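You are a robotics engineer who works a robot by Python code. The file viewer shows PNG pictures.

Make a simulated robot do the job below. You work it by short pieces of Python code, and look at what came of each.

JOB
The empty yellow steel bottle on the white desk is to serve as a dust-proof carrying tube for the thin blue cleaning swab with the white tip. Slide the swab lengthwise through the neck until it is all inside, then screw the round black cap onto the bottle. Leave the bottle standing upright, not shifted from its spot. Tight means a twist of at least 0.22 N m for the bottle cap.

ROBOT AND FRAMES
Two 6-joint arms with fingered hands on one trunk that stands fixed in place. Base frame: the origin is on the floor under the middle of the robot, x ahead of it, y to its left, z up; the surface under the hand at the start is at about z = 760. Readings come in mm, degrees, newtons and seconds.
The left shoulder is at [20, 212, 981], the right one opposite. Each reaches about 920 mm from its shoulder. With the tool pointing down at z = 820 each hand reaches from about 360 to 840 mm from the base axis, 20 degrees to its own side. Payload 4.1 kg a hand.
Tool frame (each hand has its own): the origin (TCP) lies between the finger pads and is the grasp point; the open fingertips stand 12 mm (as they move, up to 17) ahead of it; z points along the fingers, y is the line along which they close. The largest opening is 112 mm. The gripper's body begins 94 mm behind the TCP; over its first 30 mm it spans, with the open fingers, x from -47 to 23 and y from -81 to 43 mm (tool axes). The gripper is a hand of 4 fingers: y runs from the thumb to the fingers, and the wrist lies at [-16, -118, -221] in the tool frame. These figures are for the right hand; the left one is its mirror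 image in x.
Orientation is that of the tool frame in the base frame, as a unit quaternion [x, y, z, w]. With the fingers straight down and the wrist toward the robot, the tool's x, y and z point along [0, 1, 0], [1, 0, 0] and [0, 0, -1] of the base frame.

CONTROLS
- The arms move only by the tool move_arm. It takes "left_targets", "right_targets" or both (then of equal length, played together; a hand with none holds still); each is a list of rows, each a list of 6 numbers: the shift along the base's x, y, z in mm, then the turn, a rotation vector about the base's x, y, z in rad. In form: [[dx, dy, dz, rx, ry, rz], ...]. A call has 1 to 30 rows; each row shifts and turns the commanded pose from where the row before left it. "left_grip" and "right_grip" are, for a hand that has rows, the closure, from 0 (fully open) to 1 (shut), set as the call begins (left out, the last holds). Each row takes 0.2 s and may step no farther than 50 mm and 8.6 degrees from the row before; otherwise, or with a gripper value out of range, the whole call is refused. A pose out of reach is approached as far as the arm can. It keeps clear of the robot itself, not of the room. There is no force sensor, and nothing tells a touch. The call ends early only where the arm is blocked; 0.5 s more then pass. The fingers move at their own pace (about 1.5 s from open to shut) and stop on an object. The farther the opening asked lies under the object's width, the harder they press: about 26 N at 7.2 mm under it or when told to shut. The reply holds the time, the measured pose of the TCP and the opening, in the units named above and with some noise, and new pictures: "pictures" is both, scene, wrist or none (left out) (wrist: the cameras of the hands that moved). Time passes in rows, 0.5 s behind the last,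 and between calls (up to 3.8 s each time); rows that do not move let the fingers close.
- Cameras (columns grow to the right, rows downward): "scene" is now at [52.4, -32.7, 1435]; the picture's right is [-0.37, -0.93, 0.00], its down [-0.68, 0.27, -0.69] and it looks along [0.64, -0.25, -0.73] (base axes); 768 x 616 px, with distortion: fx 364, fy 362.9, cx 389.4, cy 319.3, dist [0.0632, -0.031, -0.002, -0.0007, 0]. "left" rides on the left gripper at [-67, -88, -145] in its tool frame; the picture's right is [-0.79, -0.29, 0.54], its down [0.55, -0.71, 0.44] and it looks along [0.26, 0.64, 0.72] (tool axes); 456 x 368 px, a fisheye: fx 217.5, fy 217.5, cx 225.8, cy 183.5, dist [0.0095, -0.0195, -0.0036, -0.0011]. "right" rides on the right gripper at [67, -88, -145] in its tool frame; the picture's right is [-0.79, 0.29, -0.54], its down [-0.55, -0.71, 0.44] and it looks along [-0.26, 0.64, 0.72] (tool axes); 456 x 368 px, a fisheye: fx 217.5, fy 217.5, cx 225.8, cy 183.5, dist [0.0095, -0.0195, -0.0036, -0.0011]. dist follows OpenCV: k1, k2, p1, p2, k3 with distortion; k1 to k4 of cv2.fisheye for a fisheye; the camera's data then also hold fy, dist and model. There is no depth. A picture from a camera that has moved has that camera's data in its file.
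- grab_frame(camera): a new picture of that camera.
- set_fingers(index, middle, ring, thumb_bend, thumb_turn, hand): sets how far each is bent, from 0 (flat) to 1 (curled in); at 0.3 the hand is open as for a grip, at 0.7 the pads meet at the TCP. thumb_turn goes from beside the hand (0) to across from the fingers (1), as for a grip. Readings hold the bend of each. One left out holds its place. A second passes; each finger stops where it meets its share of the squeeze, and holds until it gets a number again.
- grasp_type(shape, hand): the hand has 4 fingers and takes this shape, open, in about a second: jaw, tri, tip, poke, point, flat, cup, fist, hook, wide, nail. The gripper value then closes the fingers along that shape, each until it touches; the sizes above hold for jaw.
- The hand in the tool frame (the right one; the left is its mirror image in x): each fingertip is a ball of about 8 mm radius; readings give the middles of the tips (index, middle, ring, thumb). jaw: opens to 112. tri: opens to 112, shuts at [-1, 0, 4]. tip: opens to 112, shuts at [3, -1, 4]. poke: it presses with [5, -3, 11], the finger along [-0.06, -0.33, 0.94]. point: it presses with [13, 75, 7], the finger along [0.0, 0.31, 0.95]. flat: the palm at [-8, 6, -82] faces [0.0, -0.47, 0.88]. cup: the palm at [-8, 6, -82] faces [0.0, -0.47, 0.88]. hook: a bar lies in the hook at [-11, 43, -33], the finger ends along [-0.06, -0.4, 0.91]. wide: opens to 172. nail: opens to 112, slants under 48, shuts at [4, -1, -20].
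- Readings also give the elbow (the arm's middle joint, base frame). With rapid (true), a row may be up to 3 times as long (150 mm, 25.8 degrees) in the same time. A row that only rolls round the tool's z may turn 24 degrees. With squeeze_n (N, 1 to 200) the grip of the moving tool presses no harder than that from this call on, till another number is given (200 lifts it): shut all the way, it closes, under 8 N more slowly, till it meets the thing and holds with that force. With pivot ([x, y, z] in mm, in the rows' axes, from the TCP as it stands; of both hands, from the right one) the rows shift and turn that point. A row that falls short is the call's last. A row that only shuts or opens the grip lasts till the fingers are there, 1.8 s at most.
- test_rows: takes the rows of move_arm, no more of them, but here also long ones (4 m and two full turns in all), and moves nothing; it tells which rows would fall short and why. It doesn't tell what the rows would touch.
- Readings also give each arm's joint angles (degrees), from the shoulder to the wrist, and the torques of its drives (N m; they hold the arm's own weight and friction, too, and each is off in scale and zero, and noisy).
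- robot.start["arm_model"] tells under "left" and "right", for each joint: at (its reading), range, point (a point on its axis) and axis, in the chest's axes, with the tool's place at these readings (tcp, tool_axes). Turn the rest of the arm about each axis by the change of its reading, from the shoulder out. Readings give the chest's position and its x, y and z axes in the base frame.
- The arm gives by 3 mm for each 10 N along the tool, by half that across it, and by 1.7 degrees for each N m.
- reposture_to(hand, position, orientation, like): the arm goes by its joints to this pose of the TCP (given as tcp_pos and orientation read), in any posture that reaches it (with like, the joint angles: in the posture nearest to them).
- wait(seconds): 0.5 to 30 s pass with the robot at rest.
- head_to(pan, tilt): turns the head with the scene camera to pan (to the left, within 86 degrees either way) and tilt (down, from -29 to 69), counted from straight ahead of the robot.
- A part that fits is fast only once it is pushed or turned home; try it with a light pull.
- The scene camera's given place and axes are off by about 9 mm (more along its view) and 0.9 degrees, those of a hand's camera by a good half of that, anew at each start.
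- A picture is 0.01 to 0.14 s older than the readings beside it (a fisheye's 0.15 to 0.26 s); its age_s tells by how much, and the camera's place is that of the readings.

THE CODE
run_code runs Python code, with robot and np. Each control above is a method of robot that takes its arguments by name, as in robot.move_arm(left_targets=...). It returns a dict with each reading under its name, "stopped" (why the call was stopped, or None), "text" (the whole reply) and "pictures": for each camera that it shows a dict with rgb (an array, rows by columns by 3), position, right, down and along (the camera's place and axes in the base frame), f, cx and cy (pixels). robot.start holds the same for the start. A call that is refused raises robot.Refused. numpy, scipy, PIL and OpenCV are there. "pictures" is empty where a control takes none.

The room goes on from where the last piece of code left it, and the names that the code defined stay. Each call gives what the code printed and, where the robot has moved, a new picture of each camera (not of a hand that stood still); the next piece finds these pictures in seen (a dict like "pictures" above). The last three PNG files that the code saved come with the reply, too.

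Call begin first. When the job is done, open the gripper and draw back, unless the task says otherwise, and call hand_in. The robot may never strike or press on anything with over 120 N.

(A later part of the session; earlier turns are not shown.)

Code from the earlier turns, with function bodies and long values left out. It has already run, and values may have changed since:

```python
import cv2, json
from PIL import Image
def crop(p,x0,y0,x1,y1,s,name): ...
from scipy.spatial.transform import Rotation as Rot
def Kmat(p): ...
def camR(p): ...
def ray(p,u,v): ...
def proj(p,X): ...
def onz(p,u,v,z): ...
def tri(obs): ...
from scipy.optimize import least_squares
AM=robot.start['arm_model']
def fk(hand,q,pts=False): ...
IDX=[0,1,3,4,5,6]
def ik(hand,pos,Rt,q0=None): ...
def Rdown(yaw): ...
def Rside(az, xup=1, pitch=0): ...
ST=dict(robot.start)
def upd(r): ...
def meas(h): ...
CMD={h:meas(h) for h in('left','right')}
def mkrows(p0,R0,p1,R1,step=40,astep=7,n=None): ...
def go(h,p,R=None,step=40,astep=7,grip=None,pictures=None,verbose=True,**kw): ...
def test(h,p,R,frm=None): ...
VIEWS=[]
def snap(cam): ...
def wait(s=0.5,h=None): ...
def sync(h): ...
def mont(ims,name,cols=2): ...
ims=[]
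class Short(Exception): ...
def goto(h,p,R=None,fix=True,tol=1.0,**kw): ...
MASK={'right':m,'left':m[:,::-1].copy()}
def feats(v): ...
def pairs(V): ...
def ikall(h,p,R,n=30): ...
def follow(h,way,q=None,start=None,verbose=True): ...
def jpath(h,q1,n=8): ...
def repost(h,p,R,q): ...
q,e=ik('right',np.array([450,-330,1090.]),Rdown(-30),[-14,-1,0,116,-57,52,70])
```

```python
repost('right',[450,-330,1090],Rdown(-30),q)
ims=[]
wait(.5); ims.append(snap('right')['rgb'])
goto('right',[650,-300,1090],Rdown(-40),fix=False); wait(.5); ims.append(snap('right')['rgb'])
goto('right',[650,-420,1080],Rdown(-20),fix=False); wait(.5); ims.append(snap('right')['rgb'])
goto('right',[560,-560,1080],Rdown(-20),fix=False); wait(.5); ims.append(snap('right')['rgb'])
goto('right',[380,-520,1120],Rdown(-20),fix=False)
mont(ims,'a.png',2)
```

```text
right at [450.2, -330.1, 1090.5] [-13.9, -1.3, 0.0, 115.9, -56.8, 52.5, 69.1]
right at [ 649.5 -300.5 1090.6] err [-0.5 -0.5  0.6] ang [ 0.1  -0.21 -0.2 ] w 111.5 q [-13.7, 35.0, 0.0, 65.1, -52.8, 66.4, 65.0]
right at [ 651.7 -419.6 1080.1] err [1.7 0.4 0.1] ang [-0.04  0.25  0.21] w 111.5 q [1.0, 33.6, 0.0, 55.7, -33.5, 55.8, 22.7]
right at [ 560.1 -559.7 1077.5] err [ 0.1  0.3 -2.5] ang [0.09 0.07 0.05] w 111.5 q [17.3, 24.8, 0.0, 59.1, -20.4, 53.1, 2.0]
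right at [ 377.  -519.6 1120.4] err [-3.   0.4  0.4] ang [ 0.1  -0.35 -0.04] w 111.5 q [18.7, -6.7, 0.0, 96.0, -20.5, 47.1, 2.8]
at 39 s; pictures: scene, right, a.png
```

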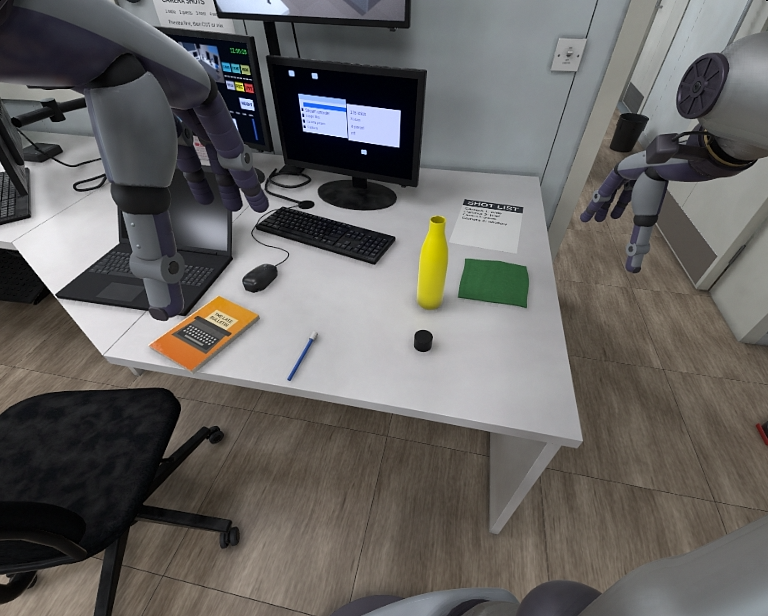

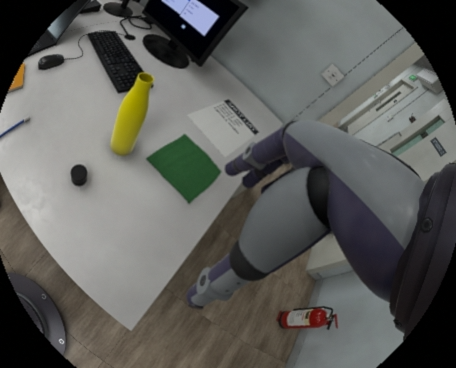

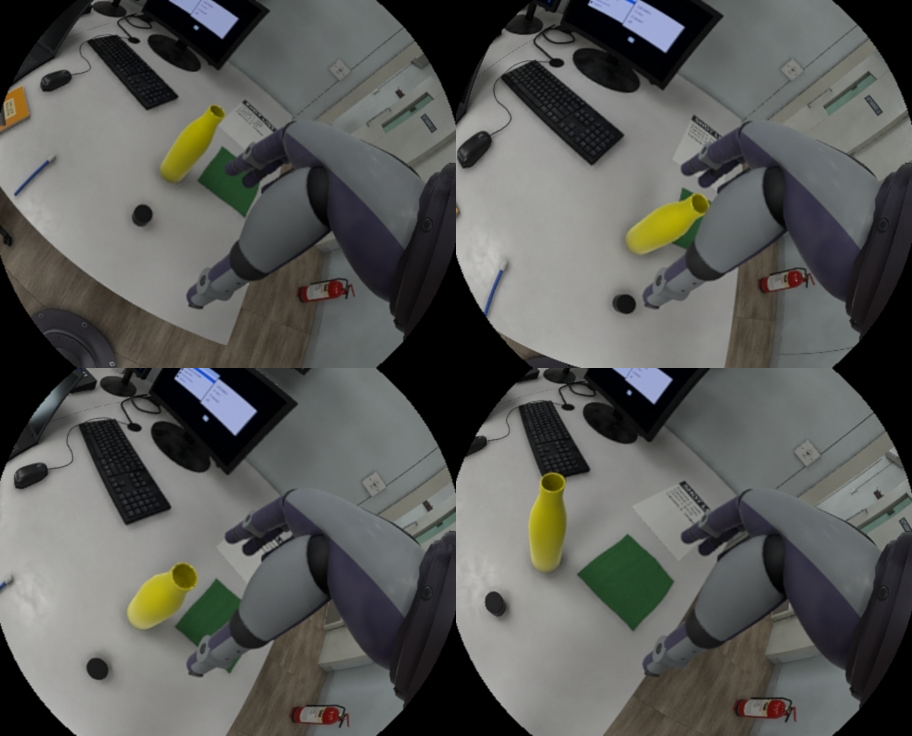

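```python
ims=[]
for P,yaw in [([420,100,1100],-26),([560,-150,1080],-50),([500,-100,970],-30),([540,60,930],-40),([520,50,1000],10),([350,200,1100],-10)]:
    goto('left',P,Rdown(yaw),fix=False); wait(.5); ims.append(snap('left')['rgb'])
mont(ims,'a.png',3)
for pan,tilt in[(-5,35),(-40,50),(-24,42)]:
    upd(robot.head_to(pan=pan,tilt=tilt)); wait(.5); snap('scene')
```

```text
left at [ 421.6  101.2 1096. ] err [ 1.6  1.2 -4. ] ang [-0.22  0.13 -0.4 ] w 112.0 q [-36.3, 3.0, 0.0, 114.3, -30.9, 40.6, 23.9]
left at [ 557.6 -149.4 1082.7] err [-2.4  0.6  2.7] ang [ 0.18  0.19 -0.12] w 112.0 q [-42.9, 49.2, 0.0, 50.8, -10.0, 57.4, -7.7]
left at [ 499.3 -106.2  968.2] err [-0.7 -6.2 -1.8] ang [ 0.1   0.06 -0.1 ] w 112.0 q [-41.8, 35.5, 0.0, 107.1, -58.9, 23.4, 58.3]
left at [542.6  62.6 925.8] err [ 2.6  2.6 -4.2] ang [-0.57 -0.14  0.57] w 112.0 q [-21.8, 30.3, 0.0, 106.9, -18.6, 15.6, -5.8]
left at [ 521.3   49.5 1003.6] err [ 1.3 -0.5  3.6] ang [ 0.29  0.35 -0.18] w 112.0 q [-35.2, 25.8, 0.0, 112.5, -66.6, 44.6, 89.4]
left at [ 350.5  200.9 1101.5] err [0.5 0.9 1.5] ang [-0.12 -0.4  -0.3 ] w 112.0 q [-34.9, -14.7, 0.0, 127.7, -40.2, 48.1, 40.5]
at 57 s; pictures: scene, left, a.png
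```

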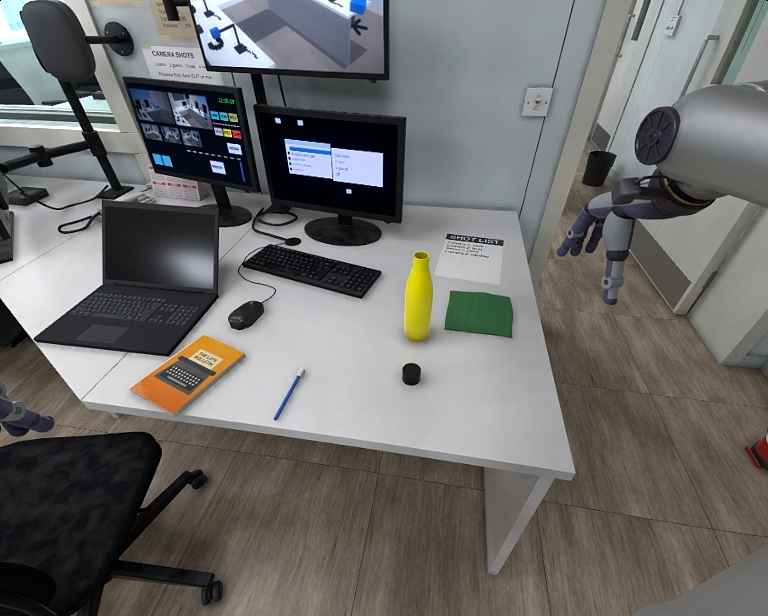

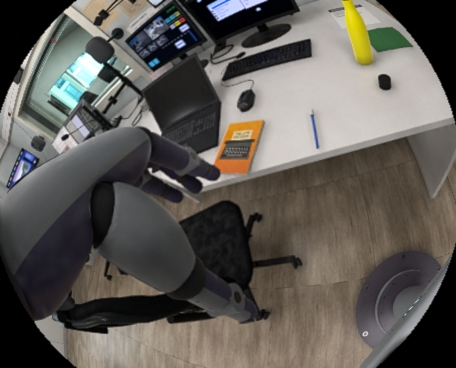

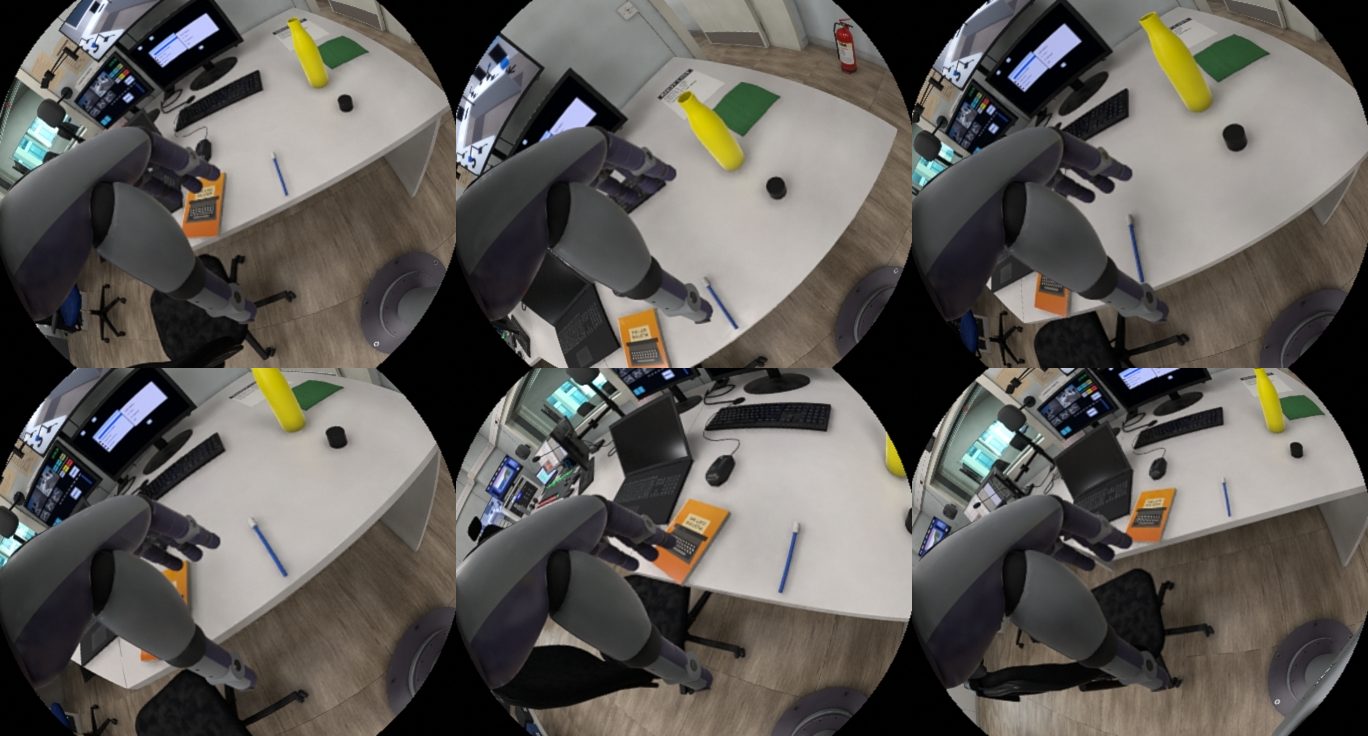

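```python
import time
t0=time.time()
M=pairs(VIEWS); print(len(VIEWS),len(M),sum(len(m[2]) for m in M))
CAMS=['scene','right','left']
def corrected(v,off,pv=None):
    R=camR(v); o=np.array(v['position'],float)
    w=off[:3]+(0 if pv is None else pv[:3]); t=off[3:]+(0 if pv is None else pv[3:])
    return R@Rot.from_rotvec(np.radians(w)).as_matrix(), o+R@t
rs=np.random.RandomState(0)
M2=[]
for i,j,a,b in M:
    k=rs.permutation(len(a))[:40]; M2.append((i,j,a[k],b[k]))
I=np.concatenate([[i]*len(a) for i,j,a,b in M2]);J=np.concatenate([[j]*len(a) for i,j,a,b in M2])
DA=np.vstack([m[2] for m in M2]);DB=np.vstack([m[3] for m in M2])
nV=len(VIEWS); R0s=np.array([camR(v) for v in VIEWS]); O0s=np.array([v['position'] for v in VIEWS],float); CI=np.array([CAMS.index(v['cam']) for v in VIEWS])
def poses(x):
    off=x[:18].reshape(3,6)[CI]+x[18:].reshape(-1,6)
    return R0s@Rot.from_rotvec(np.radians(off[:,:3])).as_matrix(), O0s+np.einsum('nij,nj->ni',R0s,off[:,3:])
def epi(x):
    Rs,Os=poses(x); da=np.einsum('nij,nj->ni',Rs[I],DA); db=np.einsum('nij,nj->ni',Rs[J],DB); base=Os[I]-Os[J]
    na=np.cross(base,da); nb=np.cross(base,db)
    return (nb*da).sum(1)/np.sqrt((na**2).sum(1)+(nb**2).sum(1))*217
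sig=np.r_[[.9]*3,[9]*3,[.5]*3,[5]*3,[.5]*3,[5]*3,np.tile([.12]*3+[.7]*3,nV)]
def res(x,c):
    e=epi(x)/0.4; e=np.sign(e)*c*np.sqrt(np.log1p((e/c)**2))
    return np.r_[e*0.7,x/sig]
x=np.zeros(len(sig))
for c in(8,2,1.2):
    s=least_squares(res,x,args=(c,),x_scale=sig,max_nfev=25); x=s.x
    print(c,np.median(np.abs(epi(x))),x[:18].reshape(3,6),time.time()-t0)
print(x[18:].reshape(-1,6).std(0))
cov=np.linalg.inv(s.jac.T@s.jac); print(np.sqrt(np.diag(cov))[:18].reshape(3,6))
XBA=x
```

```text
26 288 16479
8 0.2134481422361444 [[ 1.066  0.234 -0.051  7.744 -3.066 18.752]
 [-0.245  0.078  0.119  2.4    3.697 -1.362]
 [-0.419 -0.381 -0.055  9.976 -7.015  8.703]] 57.34242129325867
2 0.1709244239143241 [[ 1.05  -0.121 -0.042 14.907 -7.769 21.384]
 [-0.176  0.084  0.114  3.796  2.84  -4.75 ]
 [-0.243 -0.474 -0.018  9.109 -5.649  6.841]] 70.37476301193237
1.2 0.16780694469407736 [[ 1.069 -0.149 -0.02  15.571 -7.705 21.645]
 [-0.172  0.102  0.131  3.795  2.972 -5.264]
 [-0.208 -0.49   0.002  9.203 -5.318  6.49 ]] 79.01254391670227
[0.06  0.052 0.049 0.314 0.338 0.411]
[[0.084 0.094 0.09  1.012 2.22  1.993]
 [0.072 0.064 0.074 1.614 1.326 2.027]
 [0.076 0.077 0.081 1.541 1.402 2.09 ]]
at 57 s; pictures: none, as the robot has not moved
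```

```python
OFF={c:XBA[:18].reshape(3,6)[i] for i,c in enumerate(CAMS)}
def cv_(v,pv=None,cam=None):
    R,o=corrected(v,OFF[cam or v['cam']],pv); w=dict(v); w.update(position=o,right=R[:,0],down=R[:,1],along=R[:,2]); w['cam']=cam or v['cam']; return w
CV=[cv_(v,XBA[18:].reshape(-1,6)[i]) for i,v in enumerate(VIEWS)]
def look(cam):
    return cv_(robot.grab_frame(camera=cam)['pictures'][cam],cam=cam)
def rays(v,uv):
    pt=np.array(uv,float).reshape(-1,1,2)
    n=(cv2.fisheye.undistortPoints(pt,Kmat(v),np.array(v['dist'],float)) if v['model']=='fisheye' else cv2.undistortPoints(pt,Kmat(v),np.array(v['dist'],float))).reshape(-1,2)
    d=np.c_[n,np.ones(len(n))]@camR(v).T; return d/np.linalg.norm(d,axis=1,keepdims=True)
def blob(mask,uv,maxd=25):
    n,lab,st,ce=cv2.connectedComponentsWithStats(mask.astype(np.uint8)); best=None
    ys,xs=np.nonzero(lab)
    if len(xs)==0: return None
    keep=st[lab[ys,xs],4]>15
    if not keep.any(): return None
    ys,xs=ys[keep],xs[keep]
    d=np.hypot(xs-uv[0],ys-uv[1]); k=d.argmin()
    if d[k]>maxd: return None
    return lab==lab[ys[k],xs[k]]
# cap centroid
obs=[]
for i,v in enumerate(CV):
    uv=proj(v,[545,-315,770])[0]; g=v['rgb'].max(2)
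    if not(5<uv[0]<g.shape[1]-5 and 5<uv[1]<g.shape[0]-5): continue
    b=blob(g<75,uv,15)
    if b is None or b.sum()>1500: continue
    ys,xs=np.nonzero(b); obs.append((v,xs.mean(),ys.mean())); print(i,b.sum(),end='; ')
print(tri(obs))
obs=[];obs2=[]
for i,v in enumerate(CV):
    uv=proj(v,[610,-35,760])[0]; f=v['rgb'].astype(int)
    b=blob((f[...,2]-f[...,0]>28),uv,20)
    if b is None or b.sum()>1500: continue
    ys,xs=np.nonzero(b); P=np.c_[xs,ys]; c=P.mean(0); d=np.linalg.svd(P-c)[2][0]
    if d@(proj(v,[670,-82,760])[0]-uv)<0: d=-d
    t=(P-c)@d
    if xs.min()<3 or ys.min()<3: continue
    obs.append((v,*(c+d*t.min()))); obs2.append((v,*(c+d*t.max()))); print(i,end=' ')
print(tri(obs));print(tri(obs2))
```

```text
0 341; 1 196; 2 133; 3 335; 4 349; 5 379; 6 633; 7 960; 10 624; 11 696; 12 683; 13 351; 14 368; 15 383; 16 392; 17 200; 18 335; 19 504; 20 353; 22 163; 23 463; 24 345; 25 338; (array([ 560.086, -332.069,  778.248]), [0.4, 0.4, 1.1, 0.7, 0.7, 0.6, 0.1, 0.7, 1.5, 0.5, 0.5, 0.7, 1.5, 0.7, 0.2, 0.3, 0.1, 0.4, 0.6, 0.8, 0.3, 0.7, 0.5])
0 1 2 3 4 6 8 9 10 11 12 13 14 17 18 19 20 21 22 23 24 25 (array([577.419, -18.634, 764.542]), [1.6, 2.8, 4.5, 2.9, 3.4, 2.5, 1.9, 1.5, 1.1, 0.8, 1.2, 1.5, 0.8, 2.0, 1.5, 0.3, 2.1, 2.0, 2.1, 2.4, 2.1, 1.6])
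(array([664.703, -89.863, 773.87 ]), [1.8, 3.3, 4.8, 3.5, 1.9, 1.9, 0.9, 1.2, 2.3, 1.0, 1.1, 0.9, 2.5, 0.9, 0.9, 0.7, 1.9, 1.9, 0.9, 1.5, 2.4, 2.4])
at 57 s; pictures: none, as the robot has not moved
```

```python
def contour(field,thr,uv,s=4,maxd=25):
    F=cv2.resize(field.astype(np.float32),None,fx=s,fy=s,interpolation=cv2.INTER_LINEAR)
    b=blob(F>thr,(np.array(uv)+.5)*s,maxd*s)
    if b is None: return None
    c=max(cv2.findContours(b.astype(np.uint8),cv2.RETR_EXTERNAL,cv2.CHAIN_APPROX_NONE)[0],key=len)[:,0,:].astype(float)
    # push out half a subpixel
    t=np.roll(c,-3,0)-np.roll(c,3,0); t/=np.linalg.norm(t,axis=1,keepdims=True)+1e-9
    n=np.c_[-t[:,1],t[:,0]]
    if ((c-c.mean(0))*n).sum()<0: n=-n
    return (c+.5*n+.5)/s-.5
def okpts(v,c):
    H,W=v['rgb'].shape[:2]; k=(c[:,0]>2)&(c[:,1]>2)&(c[:,0]<W-3)&(c[:,1]<H-3)
    mk=MASK.get(v['cam'])
    if mk is not None: k&=mk[np.clip(c[:,1].round().astype(int),0,H-1),np.clip(c[:,0].round().astype(int),0,W-1)]>0
    return c[k]
def polysd(rho,z,prof):  # signed distance to closed profile (list of r,z from the bottom axis to top axis)
    P=np.array(prof); best=np.full(rho.shape,1e9)
    for a,b in zip(P[:-1],P[1:]):
        d=b-a; t=np.clip(((rho-a[0])*d[0]+(z-a[1])*d[1])/(d@d),0,1); best=np.minimum(best,np.hypot(rho-a[0]-t*d[0],z-a[1]-t*d[1]))
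    ins=(z>P[0,1])&(z<P[-1,1])&(rho<np.interp(z,P[1:-1,1],P[1:-1,0]))
    return np.where(ins,-best,best)
def revres(O,D,xy,prof,span=150,n=151):
    zc=(prof[0][1]+prof[-1][1])/2; tc=((np.r_[xy,zc]-O)*D).sum(1)
    T=tc[:,None]+np.linspace(-span,span,n)[None]
    X=O[:,None]+T[...,None]*D[:,None]; sd=polysd(np.hypot(X[...,0]-xy[0],X[...,1]-xy[1]),X[...,2],prof)
    t0=T[np.arange(len(T)),sd.argmin(1)]; T=t0[:,None]+np.linspace(-2*span/n,2*span/n,21)[None]
    X=O[:,None]+T[...,None]*D[:,None]; sd=polysd(np.hypot(X[...,0]-xy[0],X[...,1]-xy[1]),X[...,2],prof)
    return sd.min(1)/t0*300
def gather(views,fieldf,thr,X,npts=40,maxlen=1e9):
    O=[];D=[];ID=[]
    for i,v in enumerate(views):
        uv=proj(v,X)[0]; c=contour(fieldf(v,uv),thr,uv,maxd=8)
        if c is None or len(c)>maxlen: continue
        c=okpts(v,c)
        if len(c)<20: continue
        c=c[np.linspace(0,len(c)-1,npts).astype(int)]; D.append(rays(v,c)); O.append(np.tile(v['position'],(npts,1))); ID+= [i]*npts
    return np.vstack(O),np.vstack(D),np.array(ID)
def darkf(v,uv):
    g=v['rgb'].mean(2); u,w=int(uv[0]),int(uv[1]); pa=g[max(w-25,0):w+25,max(u-25,0):u+25]
    if pa.size==0: return g*0
    bg=np.percentile(pa,70)*0.88; return (bg-g)/(bg-25)
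O,D,ID=gather(CV,darkf,.5,[560,-332,778],maxlen=700)
f=lambda x: revres(O,D,x[:2],[(0,x[2]),(x[4],x[2]),(x[4],x[3]),(0,x[3])],span=40,n=41)
s=least_squares(f,[560,-332,763,793,20],loss='soft_l1',f_scale=.5); print('cap',s.x,np.median(abs(s.fun)),len(set(ID))); CAP=s.x
def yelf(v,uv):
    f=v['rgb'].astype(float); return (np.minimum(f[...,0],f[...,1])-f[...,2])/(f[...,:2].mean(2)+20)
O,D,ID=gather(CV,yelf,.36,[690,-410,880],npts=70)
def bprof(x): return [(0,x[2]),(x[4]-6,x[2]),(x[4],x[2]+8),(x[4],x[3]-120),(x[5],x[3]-90),(x[6],x[3]-65),(x[7],x[3]-45),(x[8],x[3]-28),(x[9],x[3]-15),(x[9],x[3]),(0,x[3])]
s=least_squares(lambda x: revres(O,D,x[:2],bprof(x)),[690,-410,762,1005,35,33,28,21,17,17],loss='soft_l1',f_scale=.5,max_nfev=30); print('bottle',s.x,np.median(abs(s.fun)),len(set(ID))); BOT=s.x
```

```text
cap [ 559.874 -332.15   762.531  793.276   21.163] 0.19797987652122 24
bottle [ 690.762 -411.786  762.092 1007.362   32.2     32.225   27.276   21.176   17.335   17.078] 0.36016381609230685 25
at 57 s; pictures: none, as the robot has not moved
```

```python
def bluef(v,uv):
    f=v['rgb'].astype(float); return (f[...,2]-f[...,0])/(f.mean(2)+20)
def swabline(views,X0):
    N=[];O=[];W=[]
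    for v in views:
        uv=proj(v,X0)[0]; F=bluef(v,uv); b=blob(F>.2,uv,12)
        if b is None or b.sum()>1500: continue
        b=cv2.dilate(b.astype(np.uint8),np.ones((3,3)))>0
        ys,xs=np.nonzero(b); w=np.clip(F[ys,xs],0,None); D=rays(v,np.c_[xs,ys])
        n=np.linalg.svd(D*np.sqrt(w)[:,None],full_matrices=False)[2][2]; N.append(n);O.append(v['position'])
    return np.array(N),np.array(O)
N,O=swabline(CV,[620,-54,768])
def f(x):
    a=np.array([577,x[0],x[1]]);b=np.array([665,x[2],x[3]])
    return np.r_[((a-O)*N).sum(1),((b-O)*N).sum(1)]
s=least_squares(f,[-18,766,-90,766],loss='soft_l1',f_scale=.5); print(s.x,np.abs(s.fun).round(1))
ims=[]
for i in (0,9,10,20,21,19):
    v=CV[i]; uv=proj(v,[628,-60,766])[0]; x0,y0=int(uv[0])-55,int(uv[1])-55
    im=np.array(Image.fromarray(v['rgb']).crop((x0,y0,x0+110,y0+110)).resize((440,440),Image.BICUBIC))
    a=np.array([577,s.x[0],s.x[1]]);b=np.array([665,s.x[2],s.x[3]]); d=(b-a)/np.linalg.norm(b-a)
    for t in range(0,141,20):
        u=(proj(v,a+d*t)[0]-[x0,y0]+.5)*4; cv2.circle(im,tuple(int(k) for k in u),2,(255,0,0),-1)
    ims.append(im)
mont(ims,'a.png',3); SWA,SWD=a,d; print(a,d,np.degrees(np.arctan2(d[1],d[0])))
for z in(750,800,900):
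    print(z,[q.round() for q in ikall('right',[600,-37,z],Rdown(51),15)])
for az in(-40,-20,0,20):
    print(az,[q.round() for q in ikall('right',[691,-412,1100],Rside(az),15)])
```

```text
[-20.208 766.266 -87.534 768.392] [0.  0.  0.5 0.1 0.7 0.1 0.6 0.6 0.4 0.1 0.2 0.2 0.3 0.5 0.3 0.1 0.4 0.5 0.1 0.4 0.1 0.3 0.1 0.1 0.  0.2 0.1 0.5 0.3 1.3 0.8 0.2 0.  0.1 0.  0.2 0.4
 0.2 0.4 0.3 0.5 0.1 0.4 0.2 0.1 0.1]
[577.    -20.208 766.266] [ 0.794 -0.608  0.019] -37.41841123296308
750 [array([-14.,  57.,   0.,  85.,  16.,  15., -56.]), array([ -8.,  54.,   0., 103., -81.,  -6.,  36.])]
800 [array([-16.,  51.,   0.,  86.,  10.,  18., -49.]), array([  -4.,   50.,    0.,   99., -135.,  -11.,   87.])]
900 [array([-19.,  43.,   0.,  83.,   4.,  30., -38.]), array([  -6.,   43.,    0.,   88., -164.,  -27.,  118.])]
-40 [array([  -4.,   51.,    0.,   82., -111.,   97., -141.]), array([ -9.,  53.,   0.,  55.,  70., -91.,  14.])]
-20 [array([ -6.,  41.,   0.,  80.,  60., -76.,  27.]), array([   2.,   39.,    0.,  103., -129.,   83., -132.])]
0 [array([ -1.,  32.,   0.,  95.,  42., -59.,  41.]), array([  13.,   31.,    0.,  110., -155.,   66., -122.])]
20 [array([  8.,  27.,   0., 102.,  11., -46.,  62.])]
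at 57 s; pictures: a.png
```

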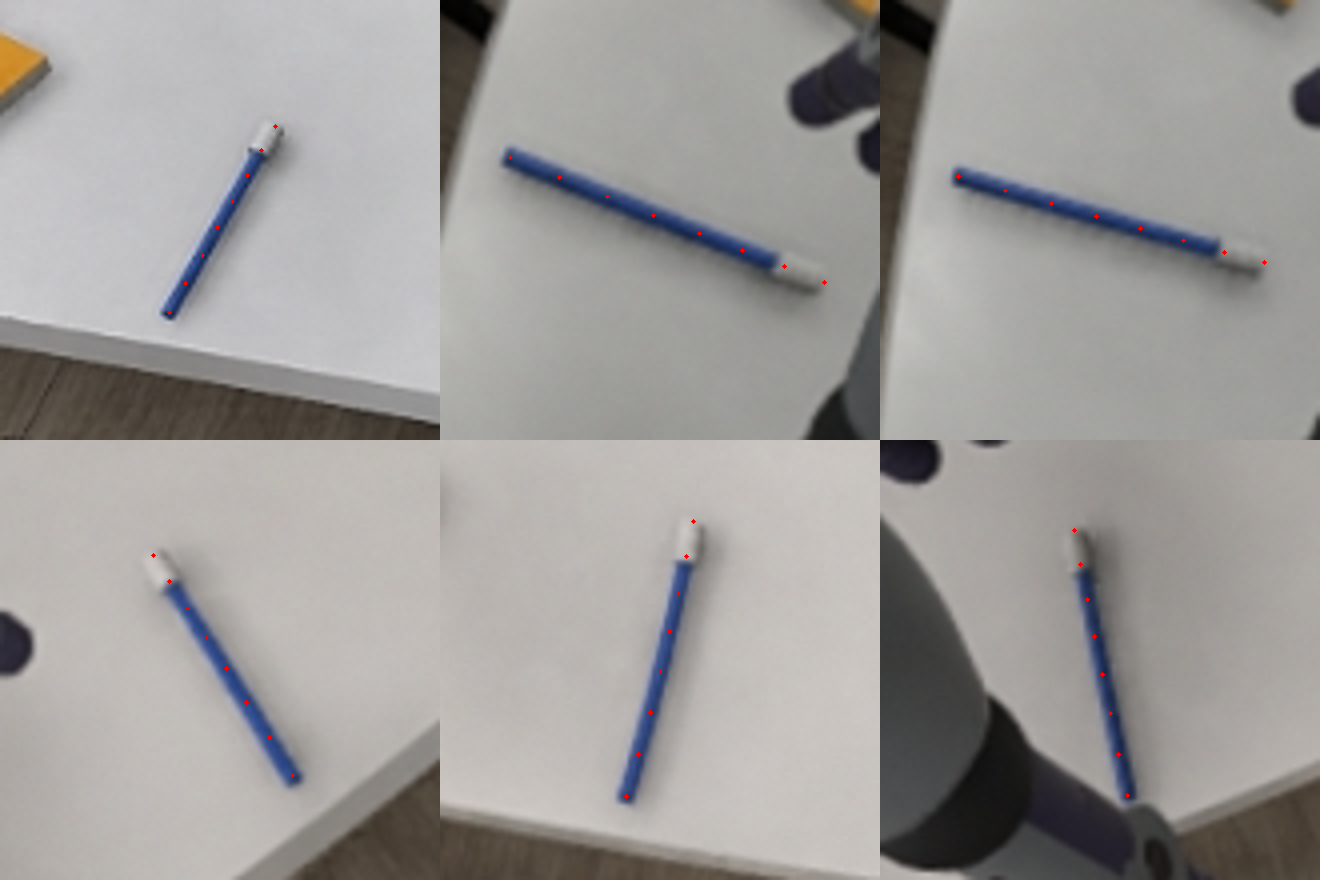

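```python
YS=52.6
Q=follow('right',[([450,-330,1100],Rdown(10)),([560,-100,1000],Rdown(YS)),([600,-37,900],Rdown(YS)),([600,-37,750],Rdown(YS))])
goto('right',[450,-330,1100],Rdown(10),fix=False)
goto('right',[560,-100,1000],Rdown(YS),fix=False)
r=upd(robot.grasp_type(shape='nail',hand='right')); print(r['right_fingertips'],r['right_grip_width'],r['right_bend'])
def grip(h,g,n=1,**kw):
    r=upd(robot.move_arm(**{h+'_targets':[[0]*6]*n,h+'_grip':g},**kw)); print(g,r[h+'_grip_width'],r[h+'_fingertips'],r[h+'_bend']); return r
ims=[]
for g in(.6,.75,.84,1,.82):
    grip('right',g); wait(.5); print('  ',ST['right_grip_width'],ST['right_fingertips']); ims.append(look('right')['rgb'])
print(ST['text'])
mont(ims,'a.png',3)
```

```text
[ 450 -330 1100] [ -5.  -2.   0. 103. -19.  44.  -1.] worst 0.0
[ 560 -100 1000] [-18.  30.   0.  84.   5.  43. -41.] worst 0.0
[600 -37 900] [-19.  44.   0.  82.   5.  31. -41.] worst 0.0
[600 -37 750] [-13.  57.   0.  84.  18.  16. -59.] worst 0.0
right at [ 455.5 -329.2 1099. ] err [ 5.5  0.8 -1. ] ang [-0.54 -0.29 -0.18] w 111.5 q [-5.8, -1.0, 0.0, 103.1, -20.5, 43.5, -0.3]
right at [ 557.8  -98.7 1002.2] err [-2.2  1.3  2.2] ang [0.25 0.04 0.42] w 111.5 q [-18.1, 29.3, 0.0, 84.1, 4.9, 43.0, -41.6]
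[[11.7, 63.3, 2.6], [-11.6, -13.7, -32.5], [-26.6, -18.5, -36.8], [-0.4, -63.4, 1.0]] 111.8 [0.3, 0.9, 0.9, 0.3, 0.97]
0.6 44.1 [[10.2, 28.6, -18.9], [-11.3, -15.8, -35.4], [-27.0, -21.7, -46.6], [0.7, -29.4, -17.6]] [0.64, 0.91, 0.94, 0.44, 1.0]
   44.2 [[10.2, 28.6, -18.9], [-11.3, -15.8, -35.4], [-27.0, -21.7, -46.6], [0.7, -29.4, -17.6]]
0.75 28.3 [[9.7, 21.4, -19.8], [-11.3, -15.8, -35.4], [-27.1, -20.6, -45.2], [1.0, -22.0, -21.5]] [0.72, 0.91, 0.94, 0.5, 1.0]
   28.5 [[9.7, 21.4, -19.8], [-11.3, -15.8, -35.4], [-27.3, -21.9, -45.8], [1.0, -22.0, -21.5]]
0.84 17.6 [[7.7, 15.3, -20.3], [-11.3, -15.8, -35.4], [-26.9, -21.2, -46.4], [1.4, -16.8, -21.8]] [0.74, 0.91, 0.94, 0.5, 1.0]
   17.6 [[8.5, 16.0, -18.7], [-11.3, -15.8, -35.4], [-26.9, -21.2, -46.4], [1.4, -16.8, -21.8]]
1 0.0 [[7.2, 4.1, -18.6], [-11.3, -15.8, -35.4], [-26.9, -21.2, -46.4], [1.8, -7.5, -20.0]] [0.79, 0.91, 0.94, 1.0, 1.0]
   0.0 [[6.7, 1.0, -21.3], [-10.6, -18.8, -39.8], [-27.7, -23.0, -50.7], [0.5, -6.3, -20.5]]
0.82 20.1 [[7.7, 16.1, -19.9], [-11.2, -15.9, -35.8], [-26.7, -22.1, -46.3], [1.0, -18.7, -19.7]] [0.74, 0.91, 0.94, 0.5, 1.0]
   20.1 [[7.8, 17.3, -19.4], [-10.8, -15.5, -35.8], [-26.7, -22.1, -46.3], [1.0, -18.7, -19.7]]
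time: 71.3
left_tcp_pos: [350.9, 200.6, 1101.5]
left_orientation: [0.767, 0.642, 0.0, 0.0]
left_grip_width: 112.0
left_shape: jaw
left_bend: [0.3, 0.3, 0.3, 0.3, 0.97]
left_fingertips: [[-11.5, 63.4, 4.2], [10.7, 64.0, 3.4], [34.2, 63.5, 0.5], [0.5, -64.1, 1.9]]
left_joint angles: [-35.0, -14.4, 0.0, 127.4, -40.0, 48.5, 40.4]
left_joint torques: [-2.82, -1.49, -0.22, -7.15, -1.09, -0.94, 0.02]
left_elbow: [-26.1, 370.7, 1313.1]
right_tcp_pos: [558.0, -98.9, 1002.4]
right_orientation: [0.318, 0.948, 0.003, 0.0]
right_grip_width: 20.1
right_shape: nail
right_bend: [0.74, 0.91, 0.94, 0.5, 1.0]
right_fingertips: [[7.8, 17.3, -19.4], [-10.8, -15.5, -35.8], [-26.7, -22.1, -46.3], [1.0, -18.7, -19.7]]
right_joint angles: [-18.0, 29.2, 0.0, 84.2, 5.0, 42.9, -41.6]
right_joint torques: [-7.79, -10.51, -0.58, -7.11, -0.42, -0.86, 0.0]
right_elbow: [222.8, -254.1, 1291.2]
chest position: [0.7, -0.1, 980.4]
chest axes: [[1.0, 0.0, 0.0], [0.0, 1.0, 0.0], [0.0, 0.0, 1.0]]
head pan, tilt: [-23.9, 42.0]
at 71 s; pictures: scene, right, a.png
```

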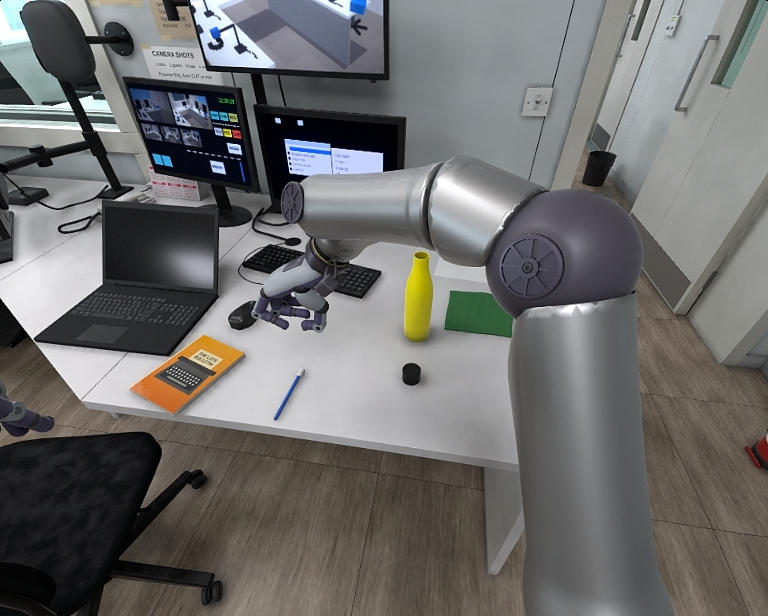

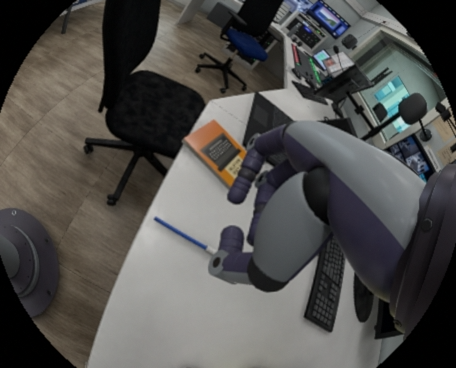

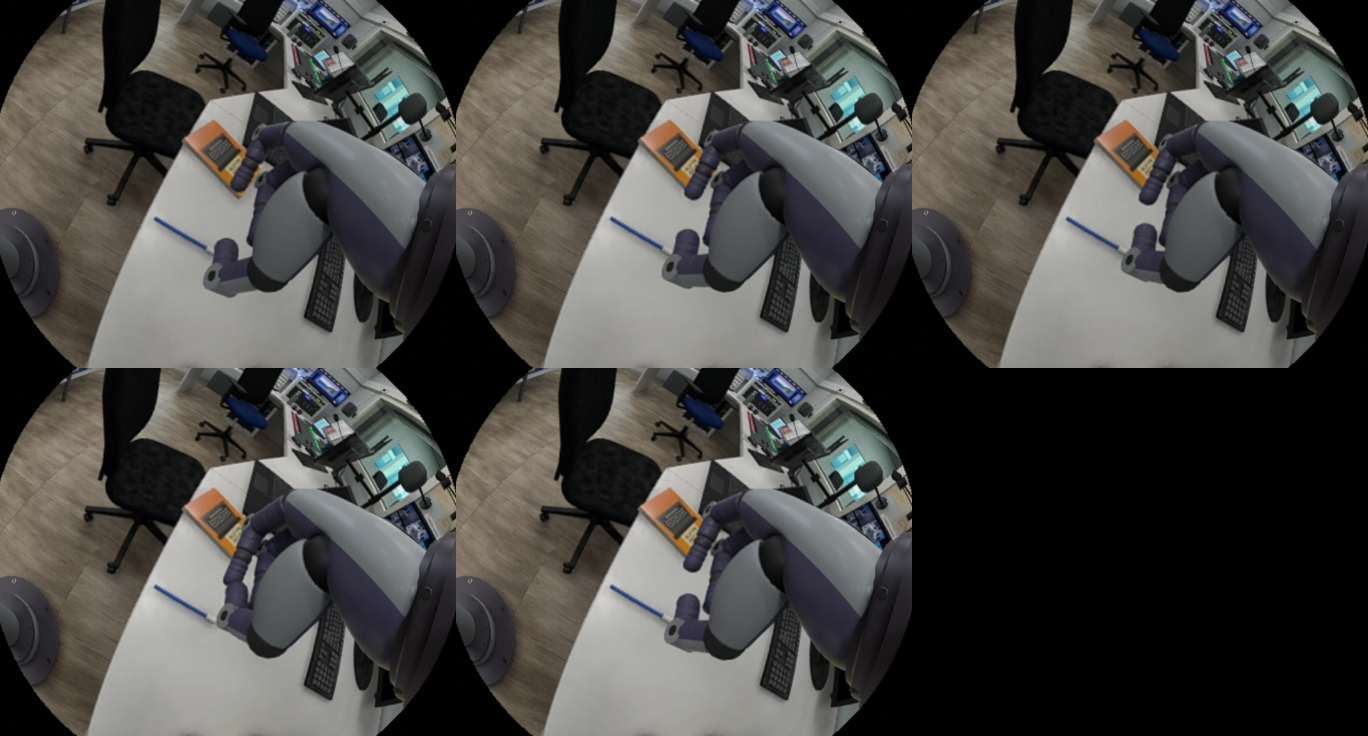

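```python
def tips(h):
    p,R=meas(h); return p+np.array(ST[h+'_fingertips'])@R.T
def zoom(v,X,half=50,size=600,marks=(),balls=()):
    uv=proj(v,X)[0]; x0,y0=int(uv[0])-half,int(uv[1])-half; s=size/(2*half)
    im=np.array(Image.fromarray(v['rgb']).crop((x0,y0,x0+2*half,y0+2*half)).resize((size,size),Image.BICUBIC))
    im=(255*(im/255.)**0.75).astype(np.uint8).copy()
    for m in marks:
        u=(proj(v,m)[0]-[x0,y0]+.5)*s; cv2.circle(im,tuple(int(k) for k in u),2,(255,0,0),-1)
    for m in balls:
        u=(proj(v,m)[0]-[x0,y0]+.5)*s; cv2.circle(im,tuple(int(k) for k in u),int(8/np.linalg.norm(m-v['position'])*v['f']*s),(0,255,0),1)
    return im
G=SWA+32*SWD; RS=Rdown(YS); PIN=np.array([4.3,-.7,-19.6])
def tcpfor(X,R,off): return np.array(X,float)-R@off
goto('right',tcpfor([G[0],G[1],900],RS,PIN),RS,fix=False)
goto('right',tcpfor([G[0],G[1],762+8+25],RS,PIN),RS); wait(.5,'right')
goto('left',[400,170,960],Rdown(-10),fix=False); wait(.5)
mk=[SWA+t*SWD for t in range(0,141,20)]
vs=[look(c) for c in CAMS]
mont([zoom(v,G+[0,0,15],60,600,mk,tips('right')[[0,3]]) for v in vs],'a.png',3)
```

```text
right at [604.6 -46.5 877.4] err [-1.7 -4.8 -3. ] ang [-0.22  0.44 -0.3 ] w 20.2 q [-17.4, 45.5, 0.0, 81.4, 6.1, 29.9, -43.5]
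right at [608.2 -39.7 776.2] err [1.9 2.  0.8] ang [ 0.29  0.14 -0.3 ] w 20.2 q [-13.8, 54.7, 0.0, 82.7, 14.5, 19.7, -55.0]
right now [608.3 -39.7 776.2] err [2.  2.  0.8] ang [ 0.29  0.14 -0.3 ] w 20.2 tq [-9.99, -14.16, -0.79, -5.78, -0.36, -0.6, 0.03]
left at [399.4 166.4 960. ] err [-0.6 -3.6  0. ] ang [-0.22  0.26 -0.14] w 112.1 q [-15.0, 1.2, 0.0, 146.5, -93.9, 18.7, 86.8]
at 76 s; pictures: scene, right, left, a.png
```

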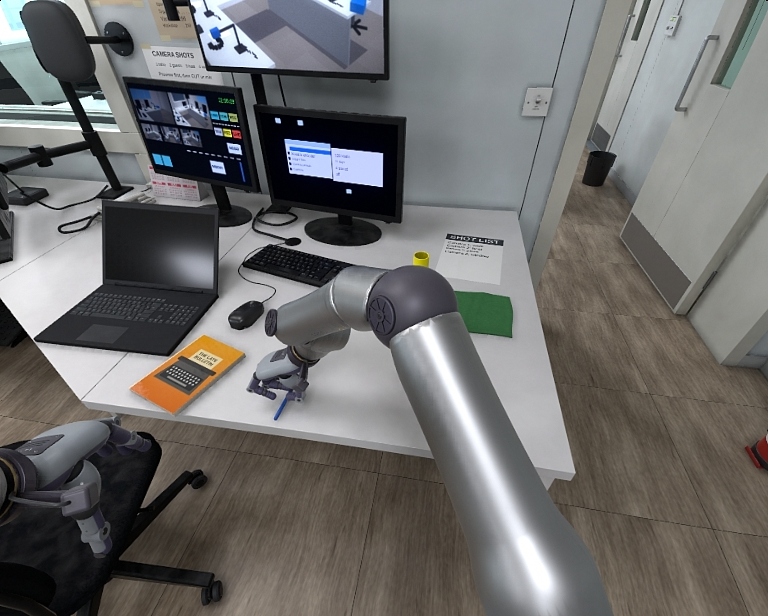

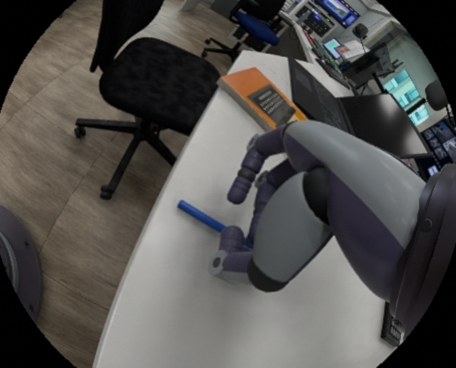

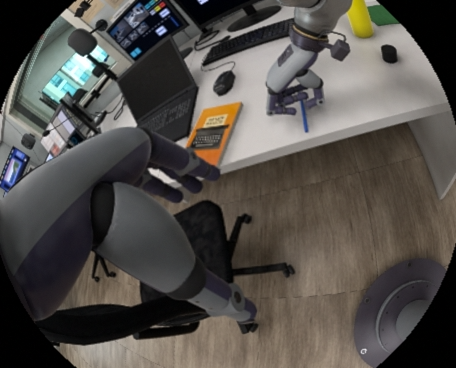

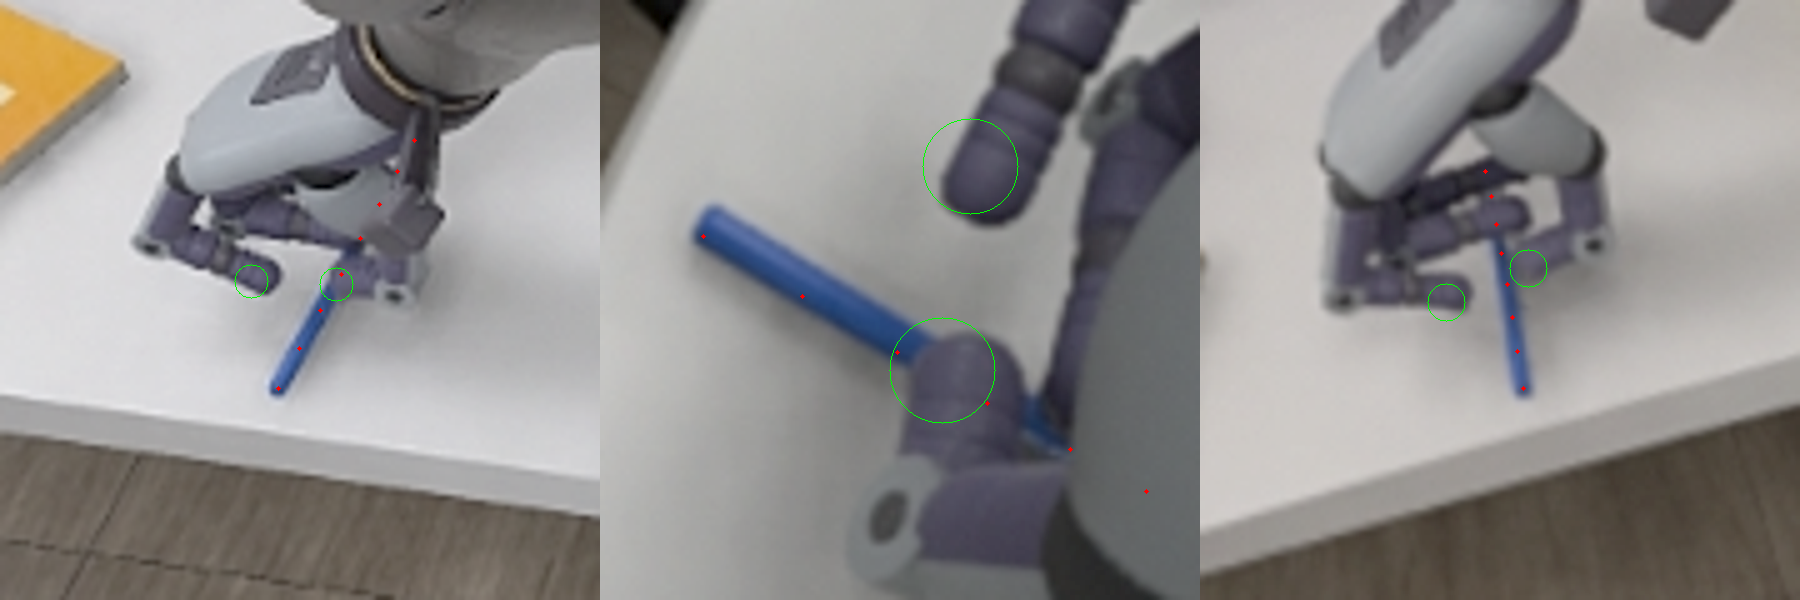

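```python
def jac(h,q):
    p,R=fk(h,q); Jm=[]
    for i in IDX:
        qq=np.array(q,float); qq[i]+=0.01; p2,R2=fk(h,qq); Jm.append(np.r_[(p2-p)/1000,Rot.from_matrix(R2@R.T).as_rotvec()]/np.radians(.01))
    return np.array(Jm).T
def step(h,d,rv=(0,0,0),n=1,show=True,**kw):
    row=list(map(float,np.r_[np.array(d)/n,np.array(rv)/n]))
    r=upd(robot.move_arm(**{h+'_targets':[row]*n},**kw))
    CMD[h]=(CMD[h][0]+d,Rot.from_rotvec(rv).as_matrix()@CMD[h][1])
    if 'out of reach' in r['text']: print(r['text']); sync(h); raise Short('short')
    if show: print(r[h+'_tcp_pos'],'cmd',CMD[h][0].round(1),'tq',r[h+'_joint torques'],'w',r[h+'_grip_width'],[r[h+'_fingertips'][i] for i in(0,3)])
    return r
sync('right')
step('right',[-2,-2,-15],n=3)
for k in range(4): step('right',[0,0,-2])
print(tips('right'))
vs=[look(c) for c in CAMS]
mont([zoom(v,G+[0,0,5],50,600,mk,tips('right')[[0,3]]) for v in vs],'a.png',3)
```

```text
[604.6, -42.9, 759.6] cmd [606.3 -41.7 761.2] tq [-9.82, -14.62, -0.63, -5.34, -0.26, -0.65, -0.05] w 20.2 [[7.8, 17.3, -19.4], [1.0, -18.7, -19.7]]
[605.8, -44.1, 757.3] cmd [606.3 -41.7 759.2] tq [-9.75, -13.95, -0.69, -6.01, -0.2, -0.42, -0.08] w 20.2 [[7.8, 17.3, -19.4], [1.0, -18.7, -19.7]]
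[606.1, -44.4, 756.4] cmd [606.3 -41.7 757.2] tq [-9.57, -14.12, -0.6, -5.92, -0.24, -0.64, -0.06] w 20.2 [[7.8, 17.3, -19.4], [1.0, -18.7, -19.7]]
[606.4, -43.5, 753.9] cmd [606.3 -41.7 755.2] tq [-10.48, -14.2, -0.9, -5.87, -0.39, -0.59, 0.08] w 20.2 [[7.8, 17.3, -19.4], [1.0, -18.7, -19.7]]
[607.1, -44.6, 751.8] cmd [606.3 -41.7 753.2] tq [-9.73, -14.36, -0.67, -5.97, -0.27, -0.6, -0.03] w 20.2 [[7.8, 17.3, -19.4], [1.0, -18.7, -19.7]]
[[611.558 -26.241 771.282]
 [606.254 -63.65  787.506]
 [614.824 -78.649 797.909]
 [594.921 -58.884 771.458]]
at 79 s; pictures: scene, right, a.png
```

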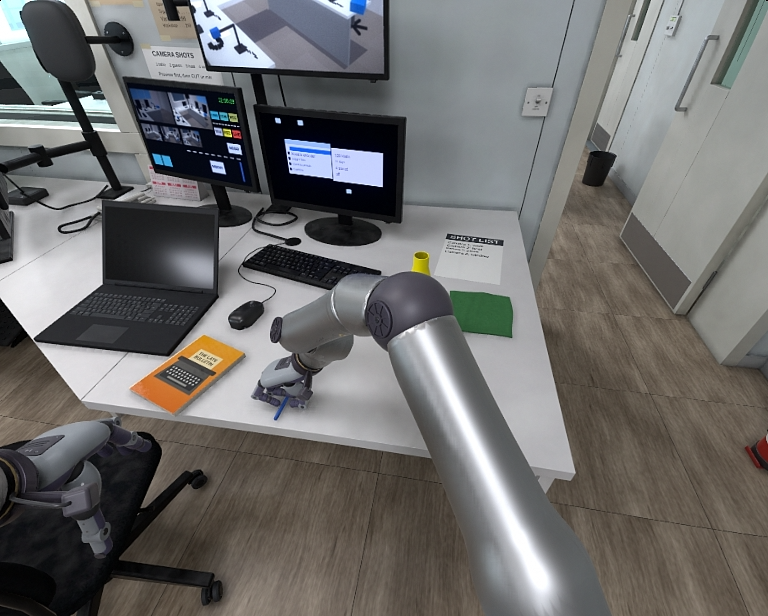

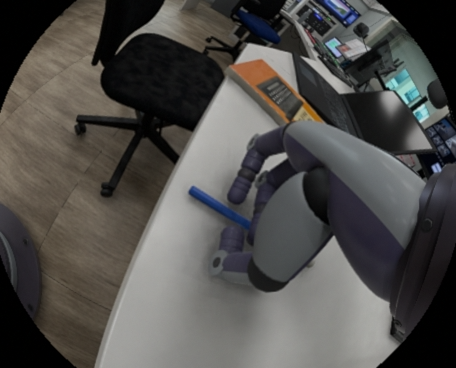

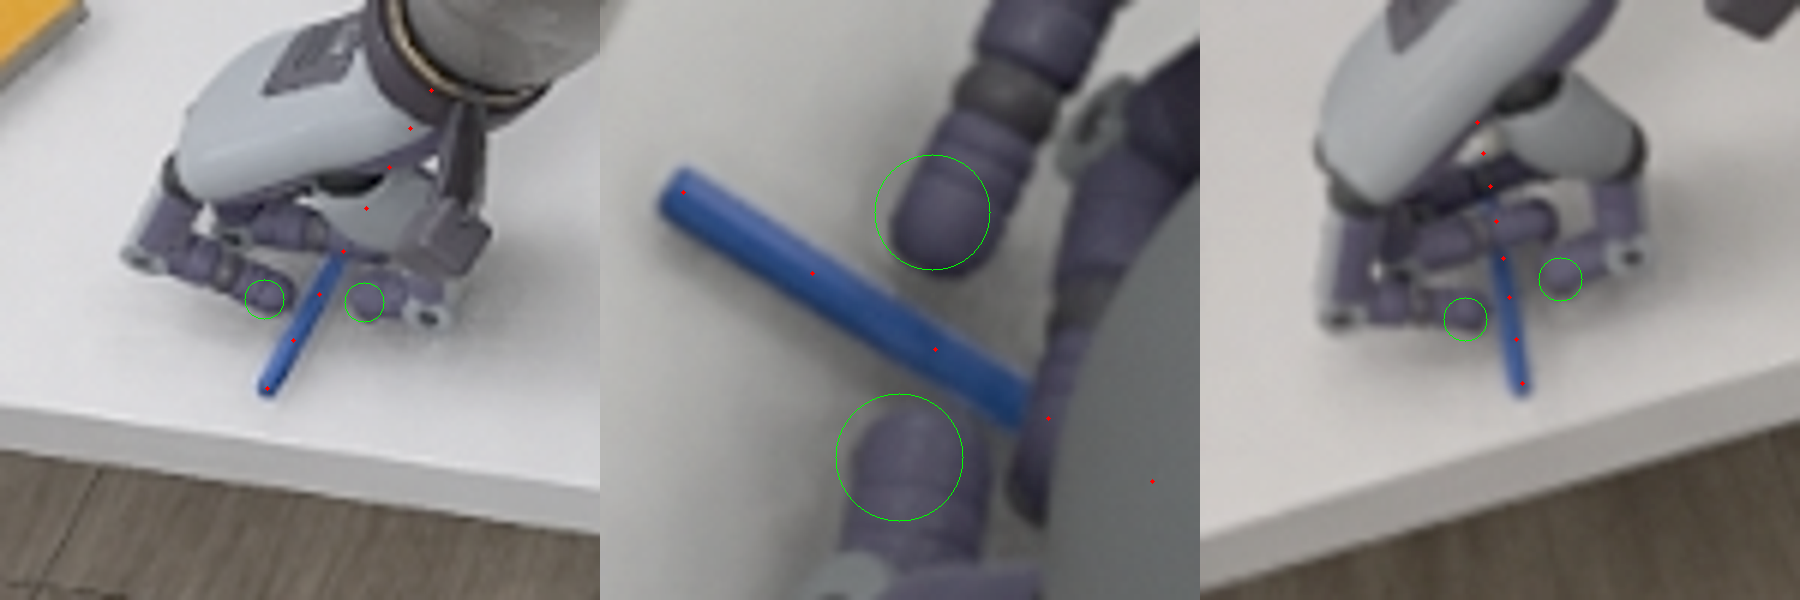

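```python
step('right',[0,1,-1.5])
for k in range(3):
    r=step('right',[0,0,-1.5])
    if r['right_joint torques'][1]>-12.8: break
print(tips('right'))
```

```text
[605.0, -44.4, 751.1] cmd [606.3 -40.7 751.7] tq [-10.19, -14.13, -0.77, -5.96, -0.35, -0.62, 0.07] w 20.2 [[7.8, 17.3, -19.4], [1.0, -18.7, -19.7]]
[604.5, -43.9, 749.5] cmd [606.3 -40.7 750.2] tq [-9.75, -14.11, -0.65, -5.5, -0.21, -0.63, -0.06] w 20.2 [[7.8, 17.3, -19.4], [1.0, -18.7, -19.7]]
[605.6, -44.9, 748.8] cmd [606.3 -40.7 748.7] tq [-9.69, -14.11, -0.77, -5.78, -0.27, -0.58, -0.02] w 20.2 [[7.8, 17.3, -19.4], [1.0, -18.7, -19.7]]
[605.8, -45.0, 748.5] cmd [606.3 -40.7 747.2] tq [-8.91, -12.97, -0.6, -4.92, -0.4, -0.56, -0.11] w 20.5 [[8.6, 16.4, -20.0], [1.0, -18.7, -20.4]]
[[609.089 -26.829 768.548]
 [604.978 -63.982 784.242]
 [613.554 -78.962 794.668]
 [593.636 -59.249 768.893]]
at 81 s; pictures: scene, right
```

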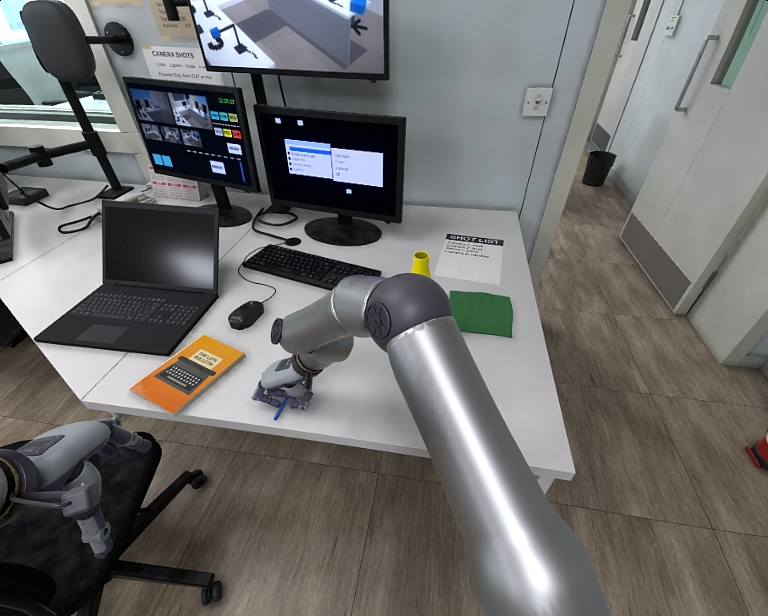

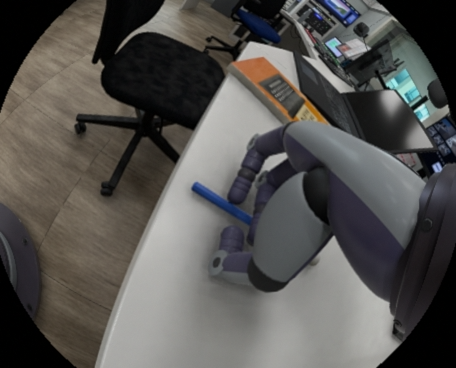

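```python
grip('right',1,squeeze_n=5); wait(.7,'right'); print(ST['right_fingertips'])
vs=[look(c) for c in CAMS]
mont([zoom(v,G+[0,0,5],50,600,mk,tips('right')[[0,3]]) for v in vs],'a.png',3)
```

```text
1 10.1 [[8.1, 8.8, -20.5], [-10.8, -15.5, -35.8], [-26.7, -22.1, -46.3], [1.5, -12.8, -21.4]] [0.77, 0.91, 0.94, 0.5, 1.0]
right now [606.1 -45.3 748. ] err [-0.2 -4.6  0.8] ang [-0.11  0.04  0.  ] w 4.4 tq [-9.09, -13.05, -0.78, -4.99, -0.38, -0.12, -0.02]
[[6.6, 7.2, -20.0], [-11.5, -17.0, -39.2], [-26.5, -22.6, -49.9], [1.0, -11.9, -21.8]]
at 83 s; pictures: scene, right, a.png
```

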